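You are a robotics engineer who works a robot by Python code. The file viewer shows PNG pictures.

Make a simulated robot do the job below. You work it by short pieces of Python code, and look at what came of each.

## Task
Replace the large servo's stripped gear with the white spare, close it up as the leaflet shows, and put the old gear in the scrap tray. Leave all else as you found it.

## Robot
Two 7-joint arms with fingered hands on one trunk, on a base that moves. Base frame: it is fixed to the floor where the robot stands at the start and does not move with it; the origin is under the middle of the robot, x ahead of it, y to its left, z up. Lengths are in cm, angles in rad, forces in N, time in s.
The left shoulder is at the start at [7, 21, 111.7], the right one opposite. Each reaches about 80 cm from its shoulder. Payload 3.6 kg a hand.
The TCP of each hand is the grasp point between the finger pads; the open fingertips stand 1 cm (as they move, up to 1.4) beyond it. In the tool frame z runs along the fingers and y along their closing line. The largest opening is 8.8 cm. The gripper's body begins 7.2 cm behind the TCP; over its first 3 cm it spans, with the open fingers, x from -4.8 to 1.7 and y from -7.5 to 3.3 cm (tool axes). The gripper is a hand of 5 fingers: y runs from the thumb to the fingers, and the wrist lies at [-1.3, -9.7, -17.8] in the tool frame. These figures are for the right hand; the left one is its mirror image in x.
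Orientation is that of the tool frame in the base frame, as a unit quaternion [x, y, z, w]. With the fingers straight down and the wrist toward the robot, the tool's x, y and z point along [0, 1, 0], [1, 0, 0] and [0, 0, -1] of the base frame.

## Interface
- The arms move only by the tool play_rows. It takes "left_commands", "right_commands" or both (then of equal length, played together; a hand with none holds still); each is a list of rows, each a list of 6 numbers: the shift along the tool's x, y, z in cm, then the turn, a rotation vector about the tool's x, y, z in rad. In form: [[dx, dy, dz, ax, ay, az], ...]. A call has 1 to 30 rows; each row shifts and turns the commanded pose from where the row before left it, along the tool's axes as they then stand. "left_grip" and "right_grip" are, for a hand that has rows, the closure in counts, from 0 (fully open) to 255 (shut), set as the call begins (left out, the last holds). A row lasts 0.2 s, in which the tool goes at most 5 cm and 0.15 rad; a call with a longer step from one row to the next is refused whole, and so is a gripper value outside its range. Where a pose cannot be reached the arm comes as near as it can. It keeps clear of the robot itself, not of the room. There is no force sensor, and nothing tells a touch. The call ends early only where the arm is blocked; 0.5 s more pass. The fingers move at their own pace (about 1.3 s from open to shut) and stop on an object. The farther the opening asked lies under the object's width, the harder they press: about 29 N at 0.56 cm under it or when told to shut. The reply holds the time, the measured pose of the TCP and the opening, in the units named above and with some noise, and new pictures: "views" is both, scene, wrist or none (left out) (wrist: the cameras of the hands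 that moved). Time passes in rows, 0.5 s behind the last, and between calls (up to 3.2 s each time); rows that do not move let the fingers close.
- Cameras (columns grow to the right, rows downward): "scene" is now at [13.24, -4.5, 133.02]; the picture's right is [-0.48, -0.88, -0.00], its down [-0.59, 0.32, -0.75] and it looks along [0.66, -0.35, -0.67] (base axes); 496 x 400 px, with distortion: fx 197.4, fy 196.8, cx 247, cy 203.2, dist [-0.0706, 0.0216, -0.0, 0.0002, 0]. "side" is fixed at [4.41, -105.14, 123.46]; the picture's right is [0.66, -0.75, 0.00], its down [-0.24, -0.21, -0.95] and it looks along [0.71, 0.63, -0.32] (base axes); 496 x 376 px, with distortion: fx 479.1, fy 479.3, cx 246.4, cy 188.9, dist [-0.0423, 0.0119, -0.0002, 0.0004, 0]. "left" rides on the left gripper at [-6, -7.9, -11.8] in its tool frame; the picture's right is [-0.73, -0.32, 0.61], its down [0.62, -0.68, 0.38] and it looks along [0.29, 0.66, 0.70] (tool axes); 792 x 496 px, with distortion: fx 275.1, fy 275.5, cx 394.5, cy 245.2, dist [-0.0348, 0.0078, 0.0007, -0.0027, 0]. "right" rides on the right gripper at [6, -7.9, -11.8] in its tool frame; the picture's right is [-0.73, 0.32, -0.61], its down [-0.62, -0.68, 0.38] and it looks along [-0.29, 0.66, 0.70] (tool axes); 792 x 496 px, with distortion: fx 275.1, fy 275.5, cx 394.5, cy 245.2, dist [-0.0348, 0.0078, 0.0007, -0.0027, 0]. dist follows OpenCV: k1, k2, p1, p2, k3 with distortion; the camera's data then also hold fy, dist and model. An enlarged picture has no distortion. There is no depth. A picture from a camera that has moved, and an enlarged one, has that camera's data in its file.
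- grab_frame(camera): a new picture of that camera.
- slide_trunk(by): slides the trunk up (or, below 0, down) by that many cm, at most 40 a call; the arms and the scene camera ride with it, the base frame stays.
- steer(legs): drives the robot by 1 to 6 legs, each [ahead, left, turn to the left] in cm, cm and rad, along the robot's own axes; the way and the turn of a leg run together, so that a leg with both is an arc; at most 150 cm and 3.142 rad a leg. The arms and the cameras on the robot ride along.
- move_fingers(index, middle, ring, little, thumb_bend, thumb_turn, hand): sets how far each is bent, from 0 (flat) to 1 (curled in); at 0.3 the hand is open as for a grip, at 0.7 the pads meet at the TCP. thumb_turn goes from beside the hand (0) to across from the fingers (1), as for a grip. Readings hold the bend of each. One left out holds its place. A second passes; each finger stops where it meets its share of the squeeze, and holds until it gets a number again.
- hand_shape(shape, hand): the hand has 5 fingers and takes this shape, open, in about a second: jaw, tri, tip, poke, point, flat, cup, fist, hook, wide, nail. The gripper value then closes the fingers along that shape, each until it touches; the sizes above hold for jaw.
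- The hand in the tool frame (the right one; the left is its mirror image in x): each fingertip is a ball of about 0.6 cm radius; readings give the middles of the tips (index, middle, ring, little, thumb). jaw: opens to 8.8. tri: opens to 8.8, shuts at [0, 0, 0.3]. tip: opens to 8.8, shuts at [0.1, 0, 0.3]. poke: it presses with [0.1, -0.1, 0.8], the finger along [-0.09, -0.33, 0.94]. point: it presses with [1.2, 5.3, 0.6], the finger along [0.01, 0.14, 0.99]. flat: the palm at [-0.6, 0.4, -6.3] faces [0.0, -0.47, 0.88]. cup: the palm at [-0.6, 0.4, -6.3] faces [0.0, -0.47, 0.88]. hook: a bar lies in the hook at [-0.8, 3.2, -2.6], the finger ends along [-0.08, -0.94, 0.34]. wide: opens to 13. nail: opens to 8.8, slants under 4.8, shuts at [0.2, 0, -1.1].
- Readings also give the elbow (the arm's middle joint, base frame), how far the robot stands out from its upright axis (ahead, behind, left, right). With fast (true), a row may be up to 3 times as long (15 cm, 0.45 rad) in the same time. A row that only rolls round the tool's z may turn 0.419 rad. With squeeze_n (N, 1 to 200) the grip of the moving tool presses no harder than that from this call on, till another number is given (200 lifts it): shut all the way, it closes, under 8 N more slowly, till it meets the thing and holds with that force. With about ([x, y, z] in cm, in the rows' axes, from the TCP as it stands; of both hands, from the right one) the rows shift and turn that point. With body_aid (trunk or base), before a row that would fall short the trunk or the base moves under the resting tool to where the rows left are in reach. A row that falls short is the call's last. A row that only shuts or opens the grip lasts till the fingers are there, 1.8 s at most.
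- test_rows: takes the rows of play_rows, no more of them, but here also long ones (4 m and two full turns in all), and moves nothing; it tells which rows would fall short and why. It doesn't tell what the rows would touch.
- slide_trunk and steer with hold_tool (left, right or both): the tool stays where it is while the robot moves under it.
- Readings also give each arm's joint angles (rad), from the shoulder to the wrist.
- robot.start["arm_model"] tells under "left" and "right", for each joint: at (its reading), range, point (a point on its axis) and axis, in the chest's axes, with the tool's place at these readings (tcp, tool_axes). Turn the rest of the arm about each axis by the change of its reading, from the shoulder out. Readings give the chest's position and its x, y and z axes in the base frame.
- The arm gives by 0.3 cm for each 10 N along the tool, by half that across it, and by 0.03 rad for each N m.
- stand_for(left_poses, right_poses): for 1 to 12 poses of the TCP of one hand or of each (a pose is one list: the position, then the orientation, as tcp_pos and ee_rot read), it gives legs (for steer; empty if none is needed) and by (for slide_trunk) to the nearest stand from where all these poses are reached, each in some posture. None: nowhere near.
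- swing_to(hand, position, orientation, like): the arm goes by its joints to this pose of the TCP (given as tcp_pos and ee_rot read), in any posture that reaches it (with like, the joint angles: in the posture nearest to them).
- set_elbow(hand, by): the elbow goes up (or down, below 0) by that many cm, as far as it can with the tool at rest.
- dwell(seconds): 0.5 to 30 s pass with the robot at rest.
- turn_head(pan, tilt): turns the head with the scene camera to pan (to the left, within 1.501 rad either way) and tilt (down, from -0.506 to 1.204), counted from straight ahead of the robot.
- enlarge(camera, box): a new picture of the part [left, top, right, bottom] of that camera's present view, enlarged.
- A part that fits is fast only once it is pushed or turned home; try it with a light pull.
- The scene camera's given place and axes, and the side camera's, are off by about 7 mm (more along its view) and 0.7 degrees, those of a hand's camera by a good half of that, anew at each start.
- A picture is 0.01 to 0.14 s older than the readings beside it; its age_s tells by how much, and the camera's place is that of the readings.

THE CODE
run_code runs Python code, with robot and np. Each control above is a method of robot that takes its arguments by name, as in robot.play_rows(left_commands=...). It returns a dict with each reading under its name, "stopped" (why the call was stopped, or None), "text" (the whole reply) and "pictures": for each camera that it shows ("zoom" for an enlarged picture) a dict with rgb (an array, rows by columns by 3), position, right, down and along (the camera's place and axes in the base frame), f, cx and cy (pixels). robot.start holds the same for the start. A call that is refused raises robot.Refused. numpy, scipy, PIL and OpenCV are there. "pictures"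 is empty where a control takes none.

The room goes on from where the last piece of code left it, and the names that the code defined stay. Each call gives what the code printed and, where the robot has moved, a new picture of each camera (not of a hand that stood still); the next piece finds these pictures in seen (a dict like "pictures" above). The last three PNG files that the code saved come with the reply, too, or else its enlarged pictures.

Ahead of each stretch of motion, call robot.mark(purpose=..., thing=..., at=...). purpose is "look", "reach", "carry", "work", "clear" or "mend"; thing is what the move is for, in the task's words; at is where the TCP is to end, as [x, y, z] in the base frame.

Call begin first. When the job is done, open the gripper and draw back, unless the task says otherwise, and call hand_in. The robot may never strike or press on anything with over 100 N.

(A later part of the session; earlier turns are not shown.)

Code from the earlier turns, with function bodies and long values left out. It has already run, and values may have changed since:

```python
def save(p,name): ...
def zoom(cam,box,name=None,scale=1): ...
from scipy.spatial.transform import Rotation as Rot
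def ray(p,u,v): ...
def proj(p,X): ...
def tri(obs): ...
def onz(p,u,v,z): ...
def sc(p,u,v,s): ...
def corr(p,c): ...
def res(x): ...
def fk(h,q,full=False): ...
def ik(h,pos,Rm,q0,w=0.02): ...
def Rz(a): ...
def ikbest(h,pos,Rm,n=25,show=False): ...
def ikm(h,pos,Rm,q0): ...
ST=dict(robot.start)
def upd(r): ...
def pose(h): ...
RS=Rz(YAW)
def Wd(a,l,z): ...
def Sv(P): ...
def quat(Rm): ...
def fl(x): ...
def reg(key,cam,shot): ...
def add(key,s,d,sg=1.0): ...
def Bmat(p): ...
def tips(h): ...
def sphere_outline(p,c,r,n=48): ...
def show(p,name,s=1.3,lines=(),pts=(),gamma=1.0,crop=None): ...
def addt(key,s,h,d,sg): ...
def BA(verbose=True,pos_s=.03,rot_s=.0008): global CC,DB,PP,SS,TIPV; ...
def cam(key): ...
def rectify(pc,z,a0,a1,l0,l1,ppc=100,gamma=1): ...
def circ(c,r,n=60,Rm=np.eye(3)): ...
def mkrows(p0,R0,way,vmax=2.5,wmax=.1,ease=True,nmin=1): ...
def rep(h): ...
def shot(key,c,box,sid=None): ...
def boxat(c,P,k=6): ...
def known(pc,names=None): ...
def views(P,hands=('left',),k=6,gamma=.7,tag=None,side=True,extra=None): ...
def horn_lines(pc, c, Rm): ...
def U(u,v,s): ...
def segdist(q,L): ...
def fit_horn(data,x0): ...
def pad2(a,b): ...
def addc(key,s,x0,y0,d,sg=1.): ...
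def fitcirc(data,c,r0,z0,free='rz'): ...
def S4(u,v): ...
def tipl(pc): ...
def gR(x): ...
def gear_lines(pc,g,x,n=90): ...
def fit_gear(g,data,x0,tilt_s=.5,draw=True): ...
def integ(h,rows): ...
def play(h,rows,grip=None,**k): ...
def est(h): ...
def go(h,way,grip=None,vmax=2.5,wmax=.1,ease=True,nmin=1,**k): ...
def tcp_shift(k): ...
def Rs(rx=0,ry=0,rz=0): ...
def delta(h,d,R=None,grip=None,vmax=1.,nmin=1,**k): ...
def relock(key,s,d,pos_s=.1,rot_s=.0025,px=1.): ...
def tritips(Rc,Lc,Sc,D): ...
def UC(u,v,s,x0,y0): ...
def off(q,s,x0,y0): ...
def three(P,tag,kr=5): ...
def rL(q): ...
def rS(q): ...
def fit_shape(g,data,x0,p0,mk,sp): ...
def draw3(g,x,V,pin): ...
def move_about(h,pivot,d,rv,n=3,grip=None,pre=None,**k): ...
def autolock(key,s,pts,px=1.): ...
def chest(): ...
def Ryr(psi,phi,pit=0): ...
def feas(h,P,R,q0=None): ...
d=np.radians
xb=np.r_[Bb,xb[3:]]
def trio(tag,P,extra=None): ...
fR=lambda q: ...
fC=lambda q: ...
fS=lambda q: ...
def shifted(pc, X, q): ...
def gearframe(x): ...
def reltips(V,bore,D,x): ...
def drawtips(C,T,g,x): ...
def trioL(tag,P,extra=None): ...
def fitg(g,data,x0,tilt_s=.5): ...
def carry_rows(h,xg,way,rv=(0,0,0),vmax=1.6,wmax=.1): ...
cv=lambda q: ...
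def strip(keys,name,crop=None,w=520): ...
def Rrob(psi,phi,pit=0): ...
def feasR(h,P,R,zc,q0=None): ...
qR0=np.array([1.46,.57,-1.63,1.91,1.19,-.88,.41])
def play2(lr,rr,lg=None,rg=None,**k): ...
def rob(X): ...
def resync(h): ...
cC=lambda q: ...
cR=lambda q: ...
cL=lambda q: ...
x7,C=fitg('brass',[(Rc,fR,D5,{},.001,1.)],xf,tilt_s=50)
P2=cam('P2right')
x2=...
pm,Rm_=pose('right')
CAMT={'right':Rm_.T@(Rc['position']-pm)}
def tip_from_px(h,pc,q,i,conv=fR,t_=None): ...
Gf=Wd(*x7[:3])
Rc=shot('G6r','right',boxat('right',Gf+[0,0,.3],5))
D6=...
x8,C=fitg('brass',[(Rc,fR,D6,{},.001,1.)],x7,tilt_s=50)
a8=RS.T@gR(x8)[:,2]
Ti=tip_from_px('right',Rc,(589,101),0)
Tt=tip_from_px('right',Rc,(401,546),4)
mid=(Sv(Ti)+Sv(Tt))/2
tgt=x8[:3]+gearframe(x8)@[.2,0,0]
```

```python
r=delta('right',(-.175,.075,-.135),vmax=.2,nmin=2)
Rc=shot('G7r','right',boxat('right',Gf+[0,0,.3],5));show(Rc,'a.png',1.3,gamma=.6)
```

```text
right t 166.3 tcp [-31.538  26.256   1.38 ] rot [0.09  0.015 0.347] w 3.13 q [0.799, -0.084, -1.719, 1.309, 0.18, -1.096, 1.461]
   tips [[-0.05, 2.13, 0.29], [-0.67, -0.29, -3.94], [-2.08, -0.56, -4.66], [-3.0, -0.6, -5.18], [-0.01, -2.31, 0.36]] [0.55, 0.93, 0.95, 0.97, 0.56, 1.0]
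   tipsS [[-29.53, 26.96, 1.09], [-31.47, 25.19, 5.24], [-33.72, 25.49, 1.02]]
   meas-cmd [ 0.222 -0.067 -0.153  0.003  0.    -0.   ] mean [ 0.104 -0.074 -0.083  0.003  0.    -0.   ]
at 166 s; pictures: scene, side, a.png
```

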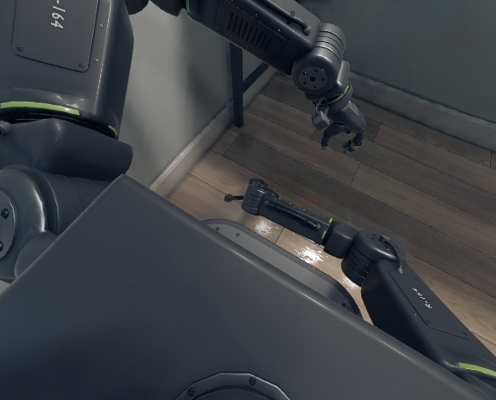

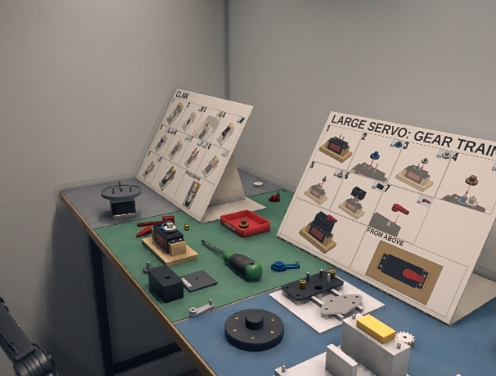

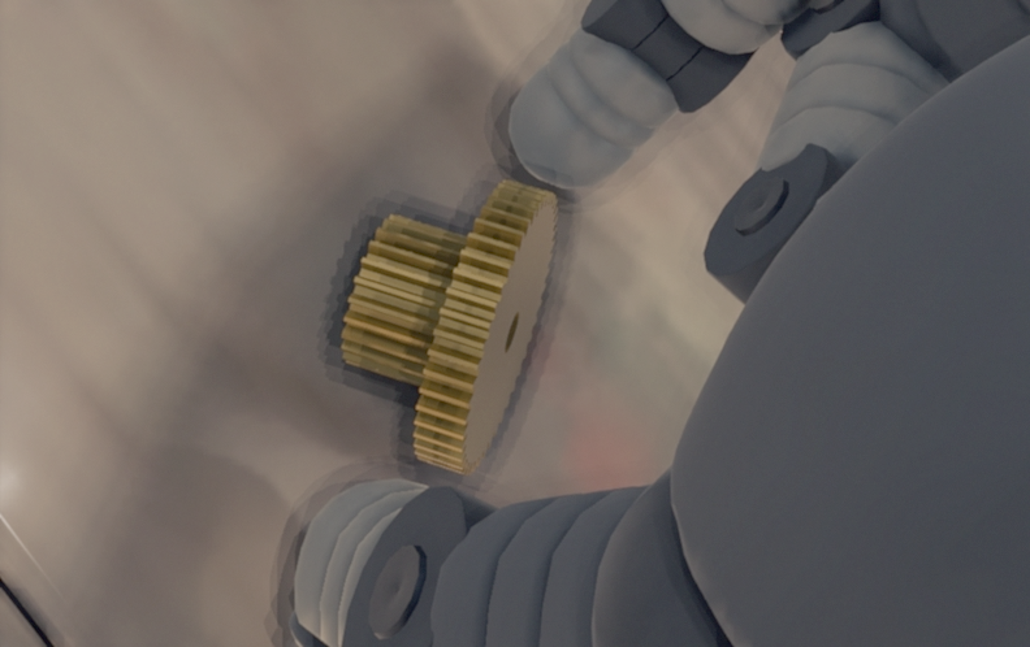

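```python
D7={'b':(512,331),'wb':[(553,193),(558,215),(551,270),(531,345),(504,415),(479,463),(467,474),(529,227),(504,287),(481,357),(467,422)],'wt':[(505,181),(483,209),(460,251),(439,311),(421,376),(414,426),(415,455)],'top':[(393,214),(373,238),(354,279),(342,326),(343,361)]}
x9,C=fitg('brass',[(Rc,fR,D7,{},.001,1.)],x8,tilt_s=50)
Ti=tip_from_px('right',Rc,(573,124),0);Tt=tip_from_px('right',Rc,(385,569),4)
for T_ in (Ti,Tt): print(Sv(T_),(Sv(T_)-x9[:3])@gearframe(x9))
show(Rc,'a.png',1.3,gamma=.6,lines=list(gear_lines(Rc,'brass',x9).values())+[sphere_outline(Rc,Ti,.57),sphere_outline(Rc,Tt,.68)])
```

```text
brass bottom [-31.539  25.929   1.225] tilt [-2.013 -0.722] rms 1.09 sd [0.054 0.014 0.077 0.007 0.014] 
 cam shifts [[0.0, 0.0, 0.0]]
[-29.451  26.836   1.032] [ 0.229 -2.272 -0.083]
[-33.628  25.318   1.009] [ 0.226  2.173 -0.113]
at 166 s; pictures: a.png
```

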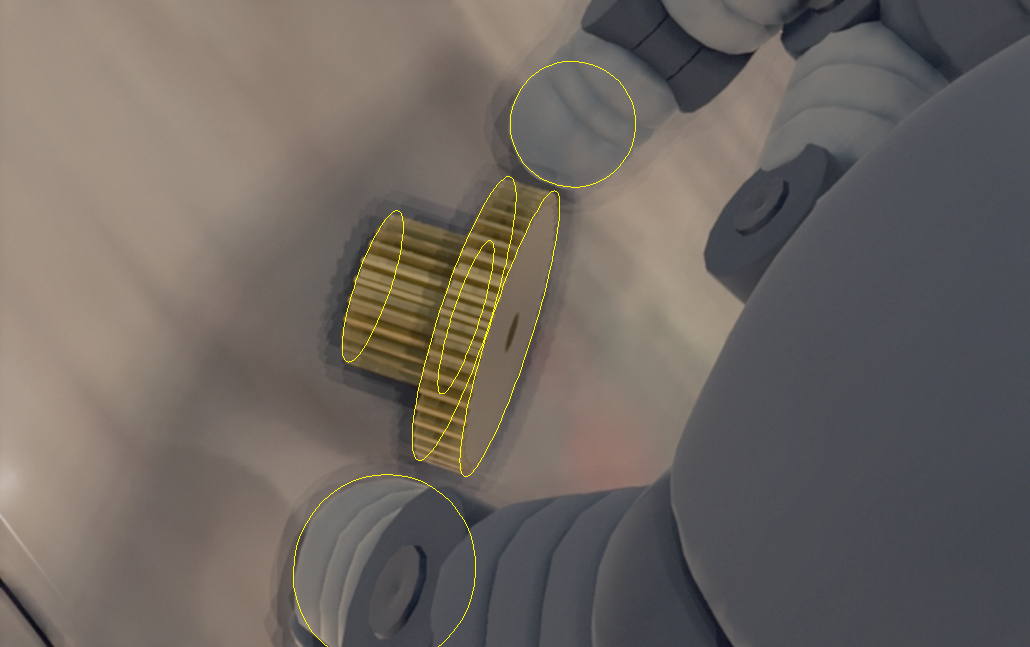

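```python
def taker_R(e,n):
    z=-e;y=n;return np.stack([np.cross(y,z),y,z],1)
def hand_over(H,psi,phi):
    Rr=Ryr(d(psi),d(phi));Q=Rr@pose('right')[1].T;F=Q@RS@gearframe(x9);e,n=F[:,0],F[:,2]
    Pr=Wd(*H)-Rr@[0,0,.3];Rl=taker_R(e,n);Pl=Wd(*H)+.33*e
    return Pr,Rr,Pl,Rl,e,n
for H in ((-29,0,12),(-29,-5,12),(-25,-3,13)):
  for psi in (10,25,40):
    for phi in (80,95):
        Pr,Rr,Pl,Rl,e,n=hand_over(H,psi,phi)
        qr,er,mr,elr=feas('right',Pr,Rr,qR0);ql,e2,ml,ell=feas('left',Pl+3*e,Rl)
        c,A=chest();Pj=fk('left',ql,True)[2];sh,elb,wr=Pj[1],Pj[3],Pj[6];axs=(wr-sh)/np.linalg.norm(wr-sh);cen=sh+axs*((elb-sh)@axs);rad=np.linalg.norm(elb-cen)
        ymax=cen[1]+rad*np.sqrt(1-axs[1]**2)
        print(H,psi,phi,'R %.1f %.2f'%(er,mr),'wrist z %.1f'%(Pr+Rr@[-1.3,-9.7,-17.8])[2],'| L %.1f %.2f'%(e2,ml),ell.round(),'max elbow l %.0f'%(ymax+7.9))
```

```text
(-29, 0, 12) 10 80 R 0.0 0.89 wrist z 13.9 | L 0.0 0.87 [-50.  44.  26.] max elbow l 45
(-29, 0, 12) 10 95 R 0.0 0.59 wrist z 9.1 | L 0.0 0.75 [-42.  45.  35.] max elbow l 45
(-29, 0, 12) 25 80 R 0.0 0.65 wrist z 13.9 | L 0.0 0.70 [-53.  45.  25.] max elbow l 46
(-29, 0, 12) 25 95 R 0.0 0.37 wrist z 9.1 | L 0.0 0.59 [-53.  42.  24.] max elbow l 45
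(-29, 0, 12) 40 80 R 0.0 0.21 wrist z 13.9 | L 0.0 0.59 [-59.  42.  22.] max elbow l 45
(-29, 0, 12) 40 95 R 0.0 0.02 wrist z 9.1 | L 0.0 0.49 [-55.  41.  22.] max elbow l 44
(-29, -5, 12) 10 80 R 0.0 0.77 wrist z 13.9 | L 0.0 0.86 [-48.  40.  26.] max elbow l 41
(-29, -5, 12) 10 95 R 0.0 0.49 wrist z 9.1 | L 0.0 0.75 [-39.  40.  36.] max elbow l 41
(-29, -5, 12) 25 80 R 0.0 0.31 wrist z 13.9 | L 0.0 0.76 [-50.  41.  25.] max elbow l 42
(-29, -5, 12) 25 95 R 0.0 0.26 wrist z 9.1 | L 0.0 0.67 [-50.  39.  24.] max elbow l 41
(-29, -5, 12) 40 80 R 0.0 0.13 wrist z 13.9 | L 0.0 0.67 [-56.  38.  21.] max elbow l 41
(-29, -5, 12) 40 95 R 0.6 0.00 wrist z 9.1 | L 0.0 0.58 [-52.  38.  22.] max elbow l 40
(-25, -3, 13) 10 80 R 0.0 0.79 wrist z 14.9 | L 0.0 0.86 [-46.  41.  27.] max elbow l 41
(-25, -3, 13) 10 95 R 0.0 0.51 wrist z 10.1 | L 0.0 0.88 [-39.  41.  36.] max elbow l 41
(-25, -3, 13) 25 80 R 0.0 0.31 wrist z 14.9 | L 0.0 0.83 [-49.  42.  26.] max elbow l 43
(-25, -3, 13) 25 95 R 0.0 0.25 wrist z 10.1 | L 0.0 0.74 [-48.  40.  25.] max elbow l 42
(-25, -3, 13) 40 80 R 0.0 0.10 wrist z 14.9 | L 0.0 0.71 [-54.  39.  22.] max elbow l 42
(-25, -3, 13) 40 95 R 1.1 0.00 wrist z 10.1 | L 0.0 0.63 [-50.  39.  24.] max elbow l 41
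at 166 s; pictures: none, as the robot has not moved
```

```python
R_pick=pose('right')[1].copy();F_pick=RS@gearframe(x9)
r=play('right',[[0]*6]*4,grip=255,squeeze_n=3)
r=delta('right',(0,0,.6),vmax=.3)
RBX=[310,250,468,349]
Rc=shot('G8r','right',RBX);show(Rc,'a.png',1.3,gamma=.6)
```

```text
right t 168.0 tcp [-31.538  26.256   1.37 ] rot [0.09  0.015 0.347] w 1.66 q [0.798, -0.084, -1.719, 1.309, 0.178, -1.096, 1.461]
   tips [[-0.08, 1.47, 0.43], [-0.78, -0.32, -4.36], [-2.07, -0.57, -5.04], [-2.96, -0.57, -5.45], [0.03, -1.62, 0.23]] [0.61, 0.96, 0.98, 0.99, 0.62, 1.0]
   tipsS [[-30.14, 26.72, 0.94], [-31.44, 25.04, 5.64], [-33.08, 25.75, 1.14]]
   meas-cmd [ 0.222 -0.067 -0.163  0.003  0.    -0.   ] mean [ 0.128 -0.072 -0.099  0.003  0.    -0.   ]
right t 168.9 tcp [-31.665  26.377   2.07 ] rot [0.09  0.015 0.347] w 1.64 q [0.82, -0.084, -1.731, 1.33, 0.197, -1.112, 1.475]
   tips [[-0.08, 1.47, 0.43], [-0.78, -0.32, -4.36], [-2.16, -0.44, -5.1], [-2.96, -0.57, -5.45], [0.03, -1.62, 0.23]] [0.61, 0.96, 0.98, 0.99, 0.63, 1.0]
   tipsS [[-30.27, 26.84, 1.64], [-31.57, 25.17, 6.34], [-33.21, 25.87, 1.84]]
   meas-cmd [ 0.095  0.052 -0.063  0.003  0.    -0.   ] mean [ 0.122 -0.052 -0.093  0.003  0.    -0.   ]
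at 169 s; pictures: scene, right, side, a.png
```

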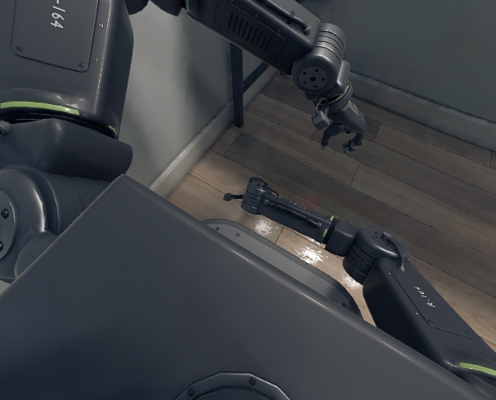

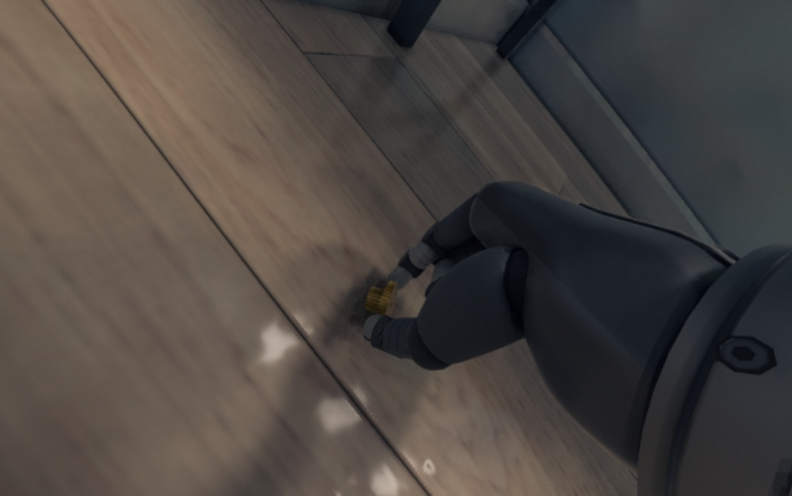

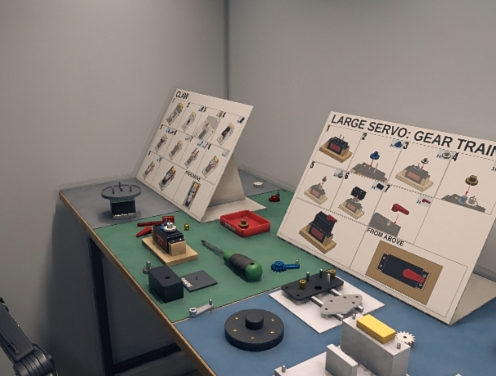

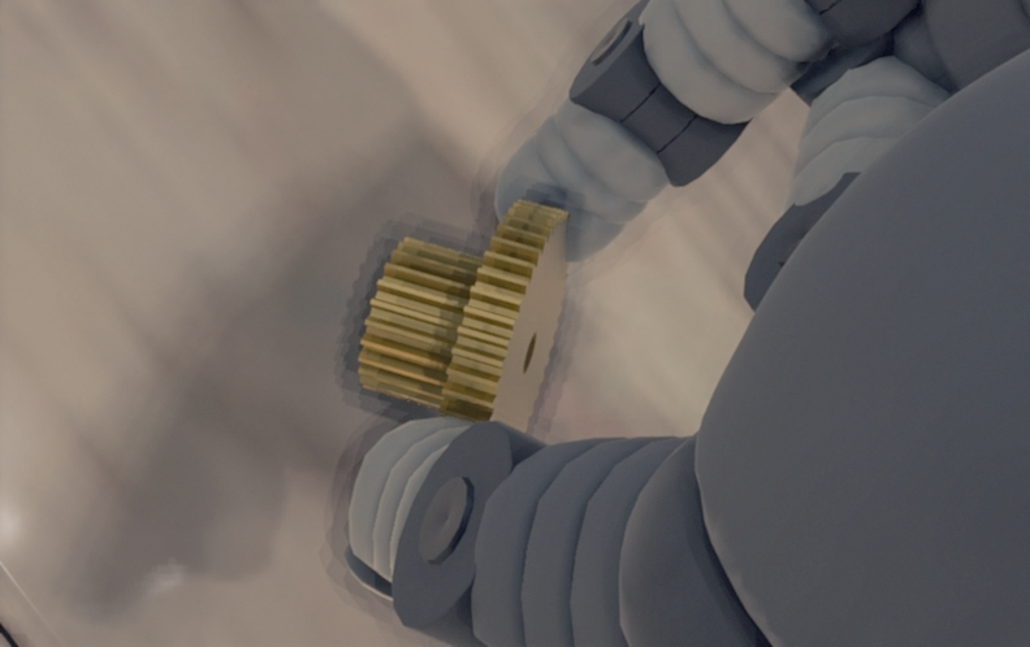

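```python
H=np.array([-29,-1,12.]);Rr=Ryr(d(15),d(85));F=Rr@R_pick.T@F_pick;e_,n_=F[:,0],F[:,2];print('e',e_@RS,'n',n_@RS)
Pr=Wd(*H)-Rr@[0,0,.3];RT=taker_R(e_,n_)
rr=mkrows(*est('right'),[(Wd(-31,22,5),Ryr(d(19),d(20))),(Wd(-30,10,9),Ryr(d(17),d(55))),(Pr,Rr)],vmax=2.8,wmax=.13)
pl,Rl=est('left');Rmid=Rl@Rot.from_rotvec(.5*Rot.from_matrix(Rl.T@RT).as_rotvec()).as_matrix()
lr=[[0.]*6]*7+mkrows(pl,Rl,[(Wd(*H)+13*e_+[0,0,2],Rmid),(Wd(*H)+6*e_,RT),(Wd(*H)+3.3*e_,RT)],vmax=2.5,wmax=.12)
print(len(rr),len(lr))
n=max(len(lr),len(rr));t=robot.test_rows(left_commands=lr+[[0.]*6]*(n-len(lr)),right_commands=rr+[[0.]*6]*(n-len(rr)));print(t['text'][:300])
# hand-to-hand clearance along the two paths
HP=np.array([[0,2.4,.3,.7],[.2,3.4,-1,.9],[.5,4,-3,1],[.9,2.4,-7,1.3],[-1,3,-3.3,1],[-2.5,2.6,-3.6,1],[-3.8,2,-4,1],[-3.8,1.5,-7,1.3],[-1.5,2.2,-7.3,1.3],[0,-2.4,.3,.7],[0,-3.4,-1.2,1],[0,-4.5,-4,1.3],[0,-5,-7,2.3],[-1.3,-2,-9.5,3.5],[-1.3,-6,-13,4],[-1.3,-9.7,-17.8,6],[6,-7.9,-11.8,2.6],[3.5,-8,-14,1.5]])
def traj(h,rows):
    p,R=est(h);o=[]
    for w in rows: p=p+R@np.array(w[:3]);R=R@Rot.from_rotvec(w[3:]).as_matrix();o.append((p,R))
    return o
def body(h,p,R): return p+(HP[:,:3]*([1,1,1] if h=='right' else [-1,1,1]))@R.T
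def gap(A,B): return (np.linalg.norm(A[:,None]-B[None],axis=2)-HP[:,3][:,None]-HP[:,3][None]).min()
TL,TR=traj('left',lr+[[0.]*6]*(n-len(lr))),traj('right',rr+[[0.]*6]*(n-len(rr)))
print([round(float(gap(body('left',*a),body('right',*b))),1) for a,b in zip(TL,TR)])
print('floor',[round(float((body('right',*b)[:,2]-HP[:,3]).min()),1) for b in TR])
```

```text
e [-0.174  0.656  0.734] n [ 0.192 -0.709  0.679]
15 19
every row is in reach
left fingertips at the last pose, as now bent (base frame): [[31.7, -25.4, 15.9], [33.2, -25.3, 15.8], [34.6, -19.8, 17.4], [35.5, -19.3, 17.7], [32.5, -21.7, 12.5]]
right fingertips at the last pose, as now bent (base frame): [[34.0, -25.4, 12.1], [32.2, -30.2, 11.9], [32.0, -
[13.0, 11.6, 10.2, 9.4, 9.7, 11.0, 12.5, 12.5, 12.2, 12.0, 12.3, 13.0, 12.2, 10.2, 8.4, 6.6, 5.0, 3.8, 3.1]
floor [1.6, 2.4, 3.4, 4.3, 5.0, 5.8, 6.6, 7.1, 7.2, 7.2, 7.3, 7.4, 7.4, 6.8, 6.3, 6.3, 6.3, 6.3, 6.3]
at 169 s; pictures: scene, side
```

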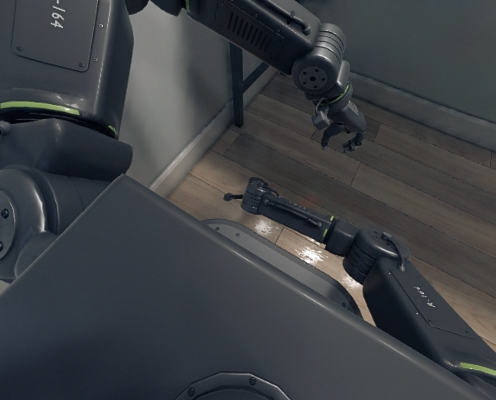

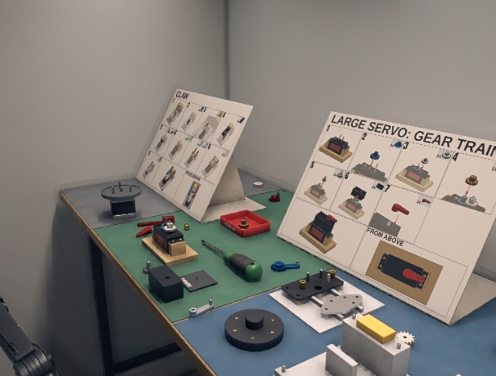

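```python
robot.mark(purpose='mend',thing='brass gear',at=fl(Pr))
r=play2(lr,rr)
print(ST['stands out'],Sv(np.array(ST['left_elbow'])))
def trioH(tag,P):
    o={}
    o['right']=pc=shot(tag+'right','right',[300,235,458,334]);show(pc,'a.png',1.3,gamma=.6)
    o['left']=pc=shot(tag+'left','left',boxat('left',P,5));show(pc,'b.png',1.3,gamma=.6)
    o['scene']=pc=shot(tag+'scene','scene',boxat('scene',P,6));show(pc,'c.png',3,gamma=.6,crop=(90,60,410,330))
    return o
V=trioH('T0',Wd(*H)+1.2*e_)
```

```text
STOPPED stopped in row 15 (left hand): the arm was blocked; the commanded pose is now the measured one
left t 172.1 tcp [-30.307   7.534  24.48 ] rot [-0.216 -0.273 -1.148] w 3.61 q [1.557, 0.791, -1.955, 2.213, 0.665, -0.382, 0.81]
   tips [[-0.82, 2.53, 0.27], [0.72, 2.45, 0.37], [2.15, -0.63, -4.62], [2.91, -0.74, -5.16], [0.03, -2.39, 0.34]] [0.53, 0.54, 0.95, 0.96, 0.54, 1.0]
   tipsS [[-30.06, 4.94, 25.06], [-28.67, 5.58, 24.9], [-31.16, 9.51, 23.39]]
   meas-cmd [-0.731  6.369 10.056  0.386  0.162  0.136]
right t 172.1 tcp [-29.124   1.979  11.35 ] rot [1.312 0.172 0.237] w 1.64 q [0.766, 0.867, -1.641, 1.59, 0.449, 0.478, 1.81]
   tips [[-0.08, 1.47, 0.43], [-0.78, -0.32, -4.36], [-2.16, -0.44, -5.1], [-2.96, -0.57, -5.45], [0.03, -1.62, 0.23]] [0.61, 0.96, 0.98, 0.99, 0.63, 1.0]
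   tipsS [[-27.81, 2.76, 11.18], [-28.25, -2.36, 11.68], [-30.75, 1.77, 11.31]]
   meas-cmd [-0.081  3.186 -0.849 -0.153 -0.051  0.01 ]
[47.3, 26.7, 48.0, 49.3] [-40.84   48.912  47.96 ]
at 172 s; pictures: scene, right, left, side, a.png, b.png, c.png
```

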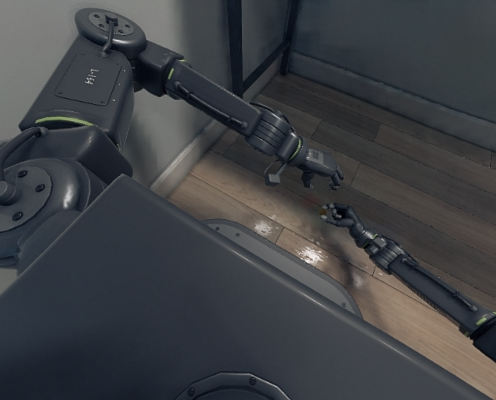

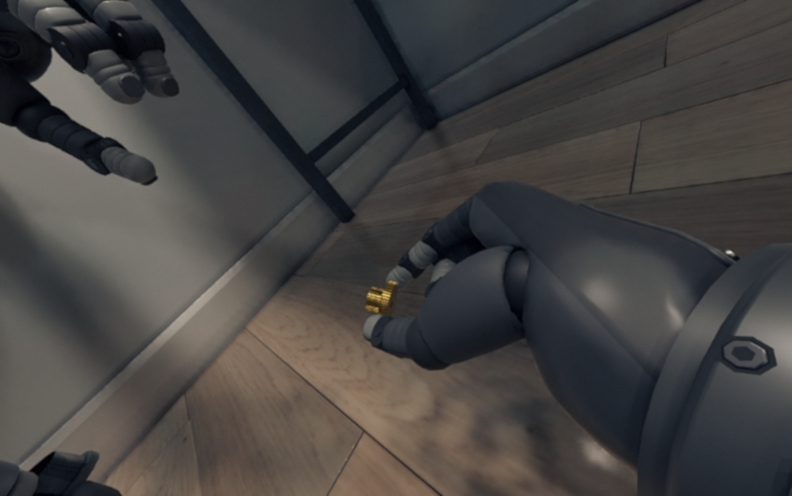

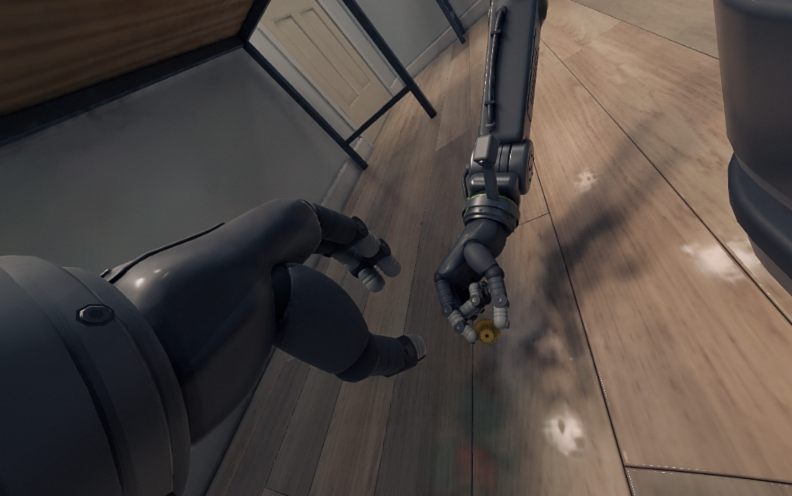

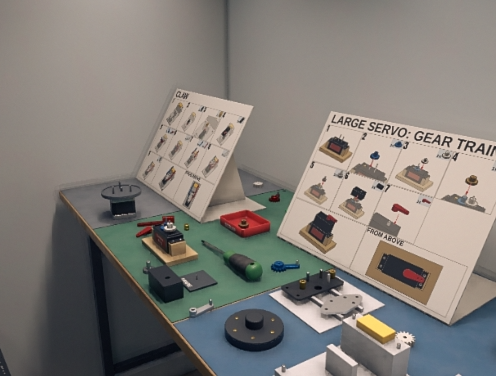

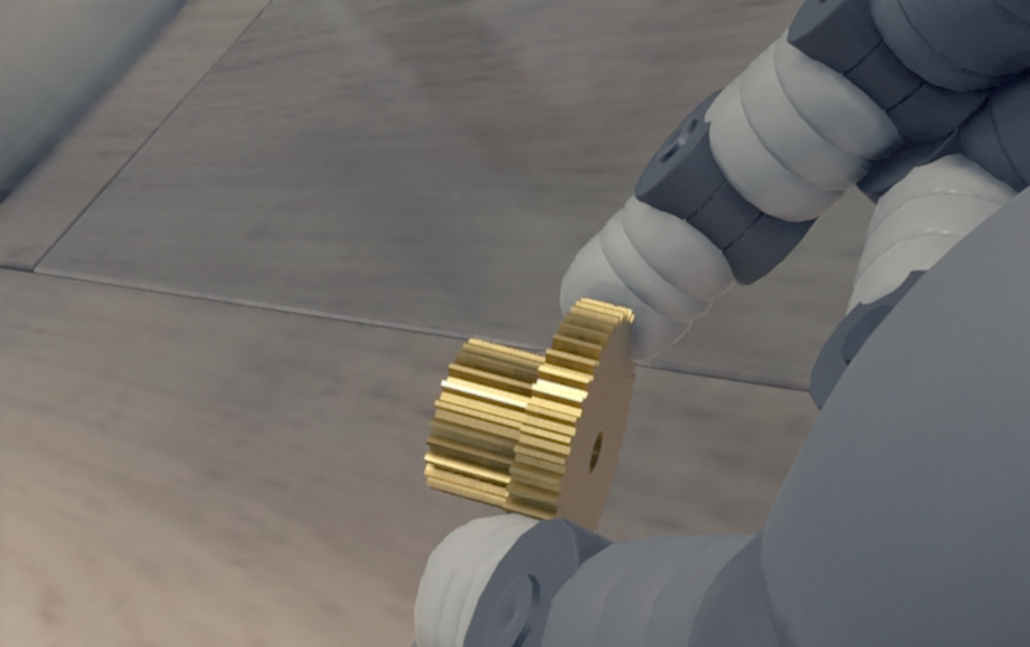

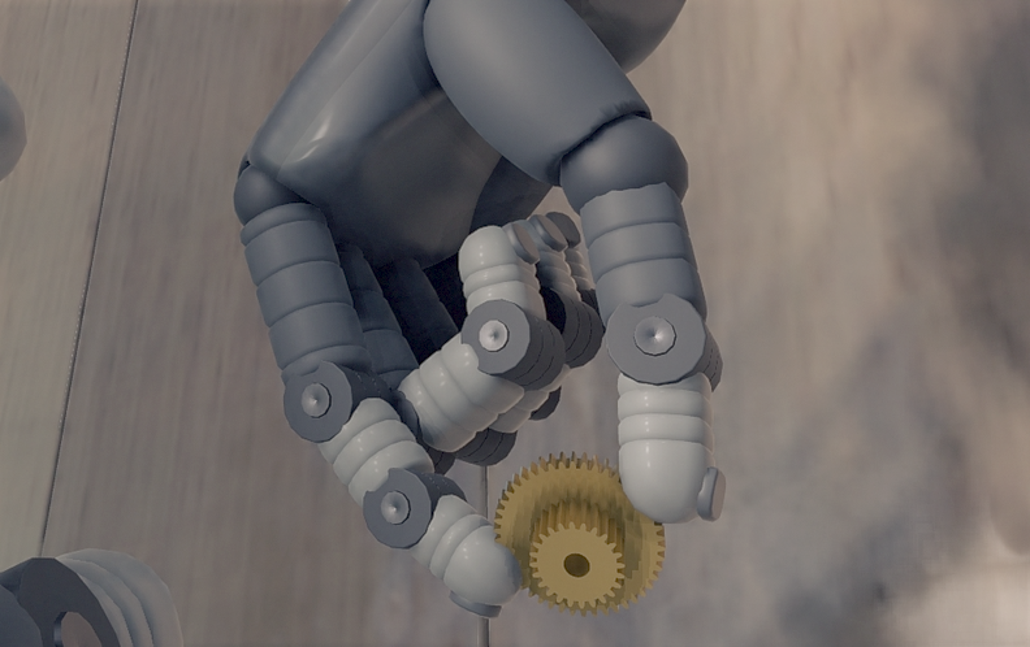

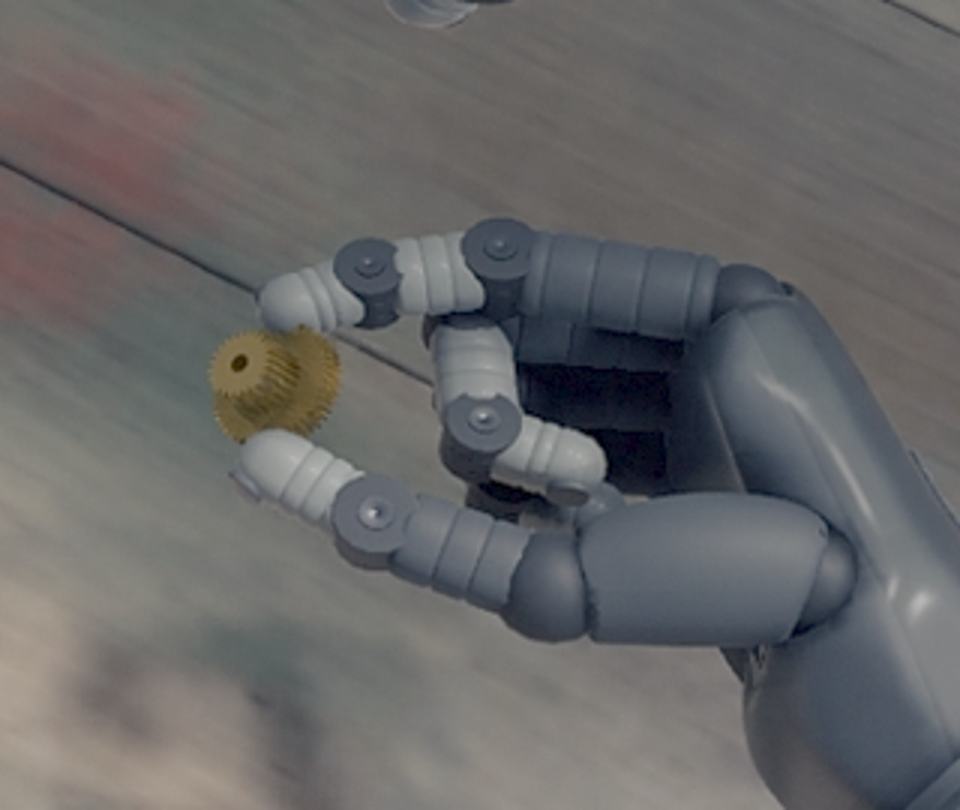

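```python
for h in('left','right'): resync(h)
def elbow_max(h,T):
    c,A=chest();q=np.array(ST[h+'_joint angles']);o=[]
    for p,R in T:
        q,e=ik(h,A.T@(p-c),A.T@R,q);Pj=fk(h,q,True)[2];sh,elb,wr=Pj[1],Pj[3],Pj[6];axs=(wr-sh)/np.linalg.norm(wr-sh);cen=sh+axs*((elb-sh)@axs);rad=np.linalg.norm(elb-cen)
        o.append((round(float(Sv(c+A@elb)[1]),1),round(float(Sv(c+A@cen)[1]+rad*np.sqrt(1-axs[1]**2)),1)))
    return o
H=np.array([-28,-8,12.]);Rr=Ryr(d(10),d(85));F=Rr@R_pick.T@F_pick;e_,n_=F[:,0],F[:,2]
Pr=Wd(*H)-Rr@[0,0,.3];RT=taker_R(e_,n_)
rr=mkrows(*est('right'),[(Pr,Rr)],vmax=2,wmax=.1)
pl,Rl=est('left');Rmid=Rl@Rot.from_rotvec(.45*Rot.from_matrix(Rl.T@RT).as_rotvec()).as_matrix()
lr=mkrows(pl,Rl,[(Wd(*H)+10*e_+[0,0,1],Rmid),(Wd(*H)+5*e_,RT),(Wd(*H)+3*e_,RT)],vmax=2.2,wmax=.1)
n=max(len(lr),len(rr));print(len(lr),len(rr));t=robot.test_rows(left_commands=lr+[[0.]*6]*(n-len(lr)),right_commands=rr+[[0.]*6]*(n-len(rr)));print(t['text'][:60])
TL,TR=traj('left',lr+[[0.]*6]*(n-len(lr))),traj('right',rr+[[0.]*6]*(n-len(rr)))
print([round(float(gap(body('left',*a),body('right',*b))),1) for a,b in zip(TL,TR)])
print(elbow_max('left',[est('left')]+TL))
```

```text
11 7
every row is in reach
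left fingertips at the last pose, as n
[12.2, 11.8, 11.3, 10.6, 9.7, 8.8, 7.4, 5.8, 4.5, 3.5, 2.9]
[(48.8, 50.1), (48.4, 49.5), (47.7, 48.7), (46.8, 47.6), (45.7, 46.4), (44.4, 44.9), (43.1, 43.4), (42.3, 42.5), (41.2, 41.3), (40.0, 40.1), (39.0, 39.0), (38.2, 38.3)]
at 172 s; pictures: scene, side
```

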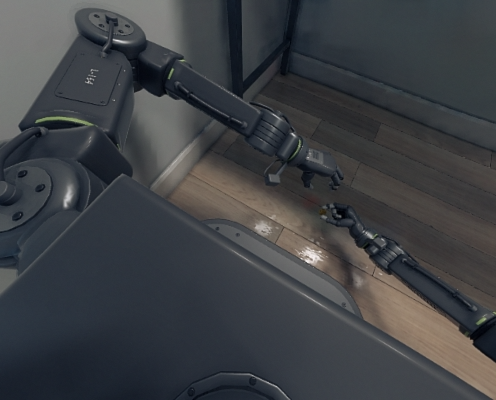

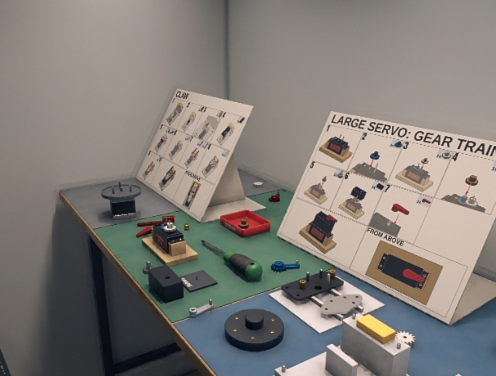

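```python
robot.mark(purpose='mend',thing='brass gear',at=fl(Pr))
r=play2(lr,rr)
print(ST['stands out'],Sv(np.array(ST['left_elbow'])))
V=trioH('T1',Wd(*H)+1.2*e_)
```

```text
left t 175.2 tcp [-28.292  -5.996  14.13 ] rot [-0.514 -0.616 -1.324] w 3.61 q [0.942, 0.401, -1.669, 1.55, 0.265, 0.185, 0.674]
   tips [[-0.82, 2.53, 0.27], [0.72, 2.45, 0.37], [2.15, -0.63, -4.62], [2.91, -0.74, -5.16], [0.03, -2.39, 0.34]] [0.53, 0.54, 0.95, 0.96, 0.54, 1.0]
   tipsS [[-28.74, -8.16, 15.64], [-27.22, -7.89, 15.51], [-28.53, -4.48, 12.26]]
   meas-cmd [ 0.055 -0.002 -0.074  0.005 -0.003  0.003]
right t 175.2 tcp [-27.999  -8.311  12.13 ] rot [1.478 0.133 0.133] w 1.64 q [0.714, 0.99, -1.628, 1.422, 0.489, 0.827, 1.932]
   tips [[-0.08, 1.47, 0.43], [-0.78, -0.32, -4.36], [-2.16, -0.44, -5.1], [-2.96, -0.57, -5.45], [-0.06, -1.52, 0.36]] [0.61, 0.96, 0.98, 0.99, 0.63, 1.0]
   tipsS [[-26.62, -7.65, 12.0], [-27.56, -12.71, 11.74], [-29.56, -8.22, 12.05]]
   meas-cmd [-0.051 -0.016  0.104 -0.003  0.007 -0.003]
[47.7, 26.7, 36.8, 51.4] [-40.8    38.532  31.46 ]
at 175 s; pictures: scene, right, left, side, a.png, b.png, c.png
```

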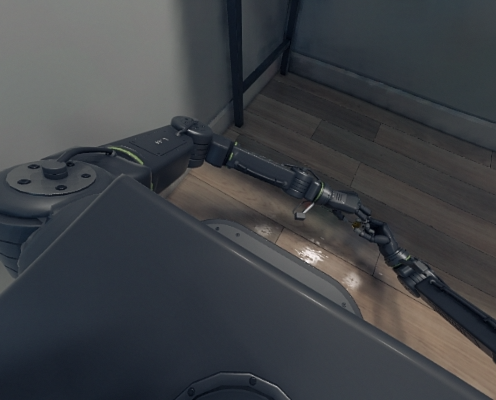

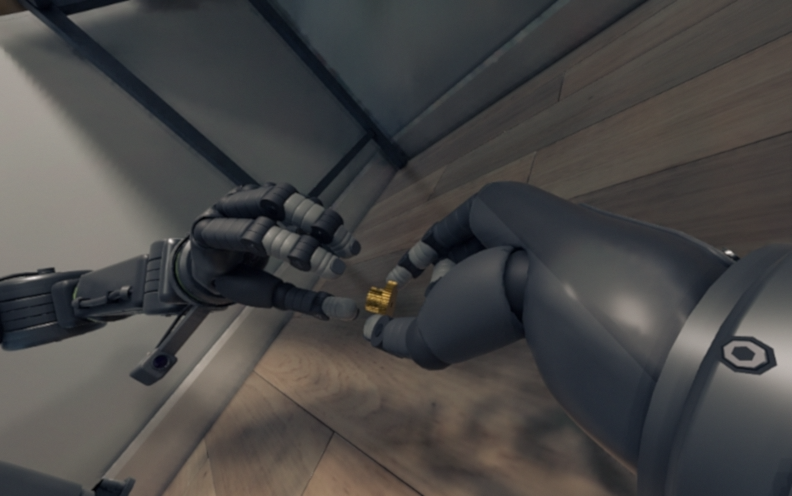

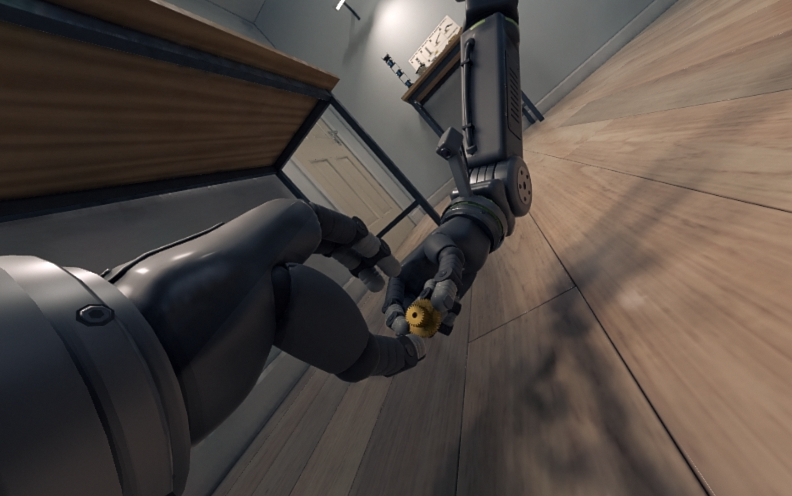

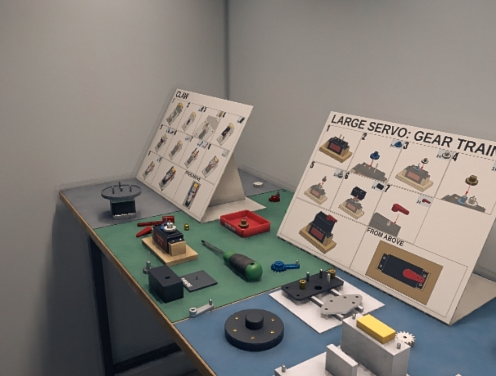

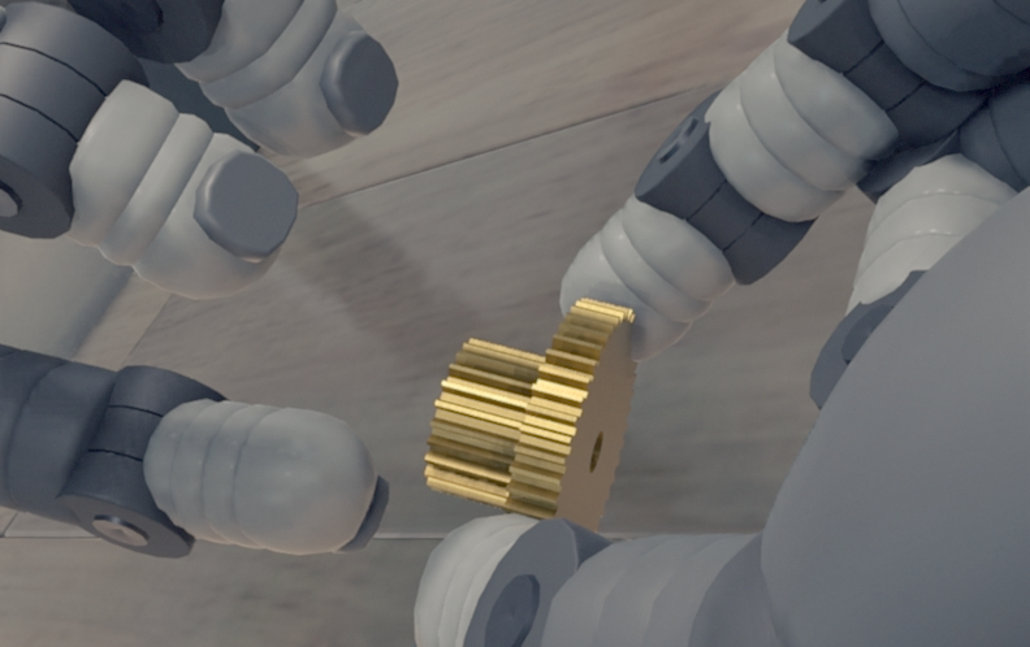

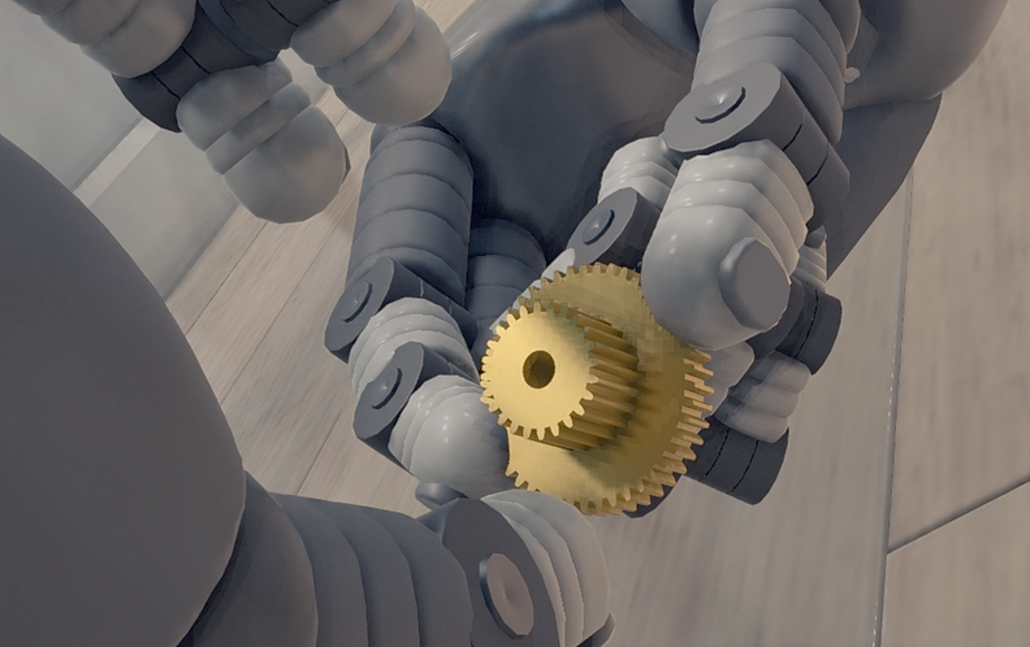

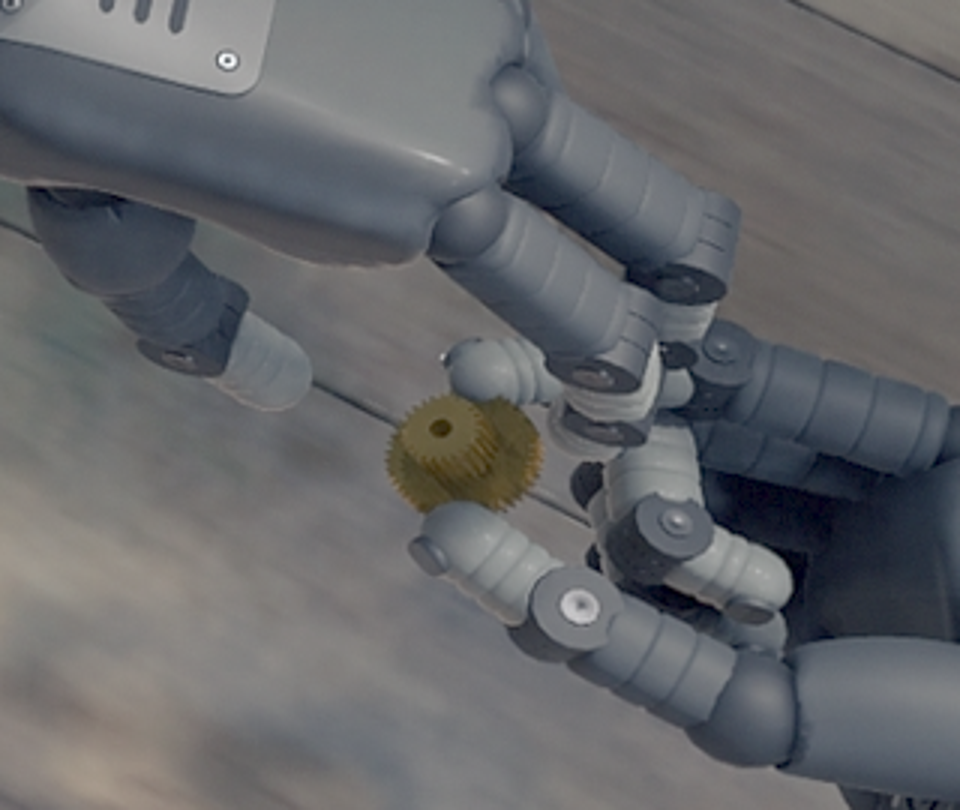

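```python
es=e_@RS;rv=np.cross([0,0,1],es);rv=rv/np.linalg.norm(rv)*np.arccos(es[2])
DR={'b':(597,452),'wb':[(631,310),(636,375),(622,455),(605,510),(607,335),(585,395),(565,470)],'wt':[(582,299),(560,325),(538,378),(518,440),(508,490)],'top':[(470,339),(445,380),(430,430),(425,475)]}
DL={'c':(538,369),'top':[(481,372),(492,335),(530,303),(575,325),(597,378),(580,412),(542,440),(500,420)],'wt':[(570,266),(615,265),(535,288),(507,470),(545,497),(600,505),(650,485),(685,440),(695,385)],'wb':[(712,400),(700,440),(665,495),(620,514)]}
DC={'c':(441,428),'top':[(403,432),(420,403),(450,394),(478,415),(465,452),(430,463)],'wt':[(387,455),(395,490),(415,512),(505,398),(540,440),(530,485)]}
xt,C=fitg('brass',[(V['right'],fR,DR,{},.08,1.2),(V['left'],fR,DL,{},.15,1.5),(V['scene'],fC,DC,{},.3,1.)],np.r_[H-.2*es,rv[:2]],tilt_s=50)
print('axis',RS.T@gR(xt)[:,2],'expected',es)
CAMT['left']=pose('left')[1].T@(V['left']['position']-pose('left')[0]);print(CAMT)
def taker_frame(x):
    e=RS.T@gR(x)[:,2];y=RS.T@pose('left')[1][:,1];y=y-e*(y@e);y/=np.linalg.norm(y);return np.stack([e,y,np.cross(y,-e)],1)
def lefttips(C,x,D):
    out={};Fm=taker_frame(x)
    for (nme,qs),i in zip(D.items(),(0,1,4)):
        X,er=tri([(c,)+tuple(f(q)) for c,f,q in zip(C,(fR,fR,fC),qs) if q is not None]);out[nme]=Sv(X)
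        X1=tip_from_px('left',C[1],qs[1],i)
        print(nme,'axial,y,x',(Sv(X)-x[:3])@Fm,'res',er,'| left cam only',(Sv(X1)-x[:3])@Fm)
    for pc,nm,s,cr in zip(C,'abc',(1.3,1.3,3),(None,None,(90,60,410,330))):
        show(pc,nm+'.png',s,gamma=.6,crop=cr,lines=list(gear_lines(pc,'brass',x).values())+[sphere_outline(pc,Wd(*out[k]),r_) for k,r_ in zip(out,(.57,.57,.68))])
    return out
T=lefttips(C,xt,{'index':[(205,216),(388,61),None],'middle':[(303,82),(285,160),None],'thumb':[(302,481),(522,578),(268,367)]})
```

```text
brass bottom [-28.209  -8.099  11.783] tilt [-0.776 -0.151] rms 1.25 sd [0.093 0.093 0.104 0.005 0.011] 
 cam shifts [[0.04, 0.01, -0.05], [-0.37, -0.06, 0.3], [0.11, -0.08, 0.05]]
axis [-0.136  0.698  0.703] expected [-0.116  0.669  0.734]
{'right': array([  6.015,  -7.493, -11.236]), 'left': array([ -6.422,  -8.004, -11.986])}
index axial,y,x [ 2.729  2.799 -0.623] res [0.034 0.034] | left cam only [ 2.892  2.714 -0.671]
middle axial,y,x [2.678 2.696 0.875] res [0.035 0.035] | left cam only [2.8   2.645 0.833]
thumb axial,y,x [ 3.018 -2.211  0.153] res [0.029 0.021 0.048] | left cam only [ 3.09  -2.25   0.095]
at 175 s; pictures: a.png, b.png, c.png
```

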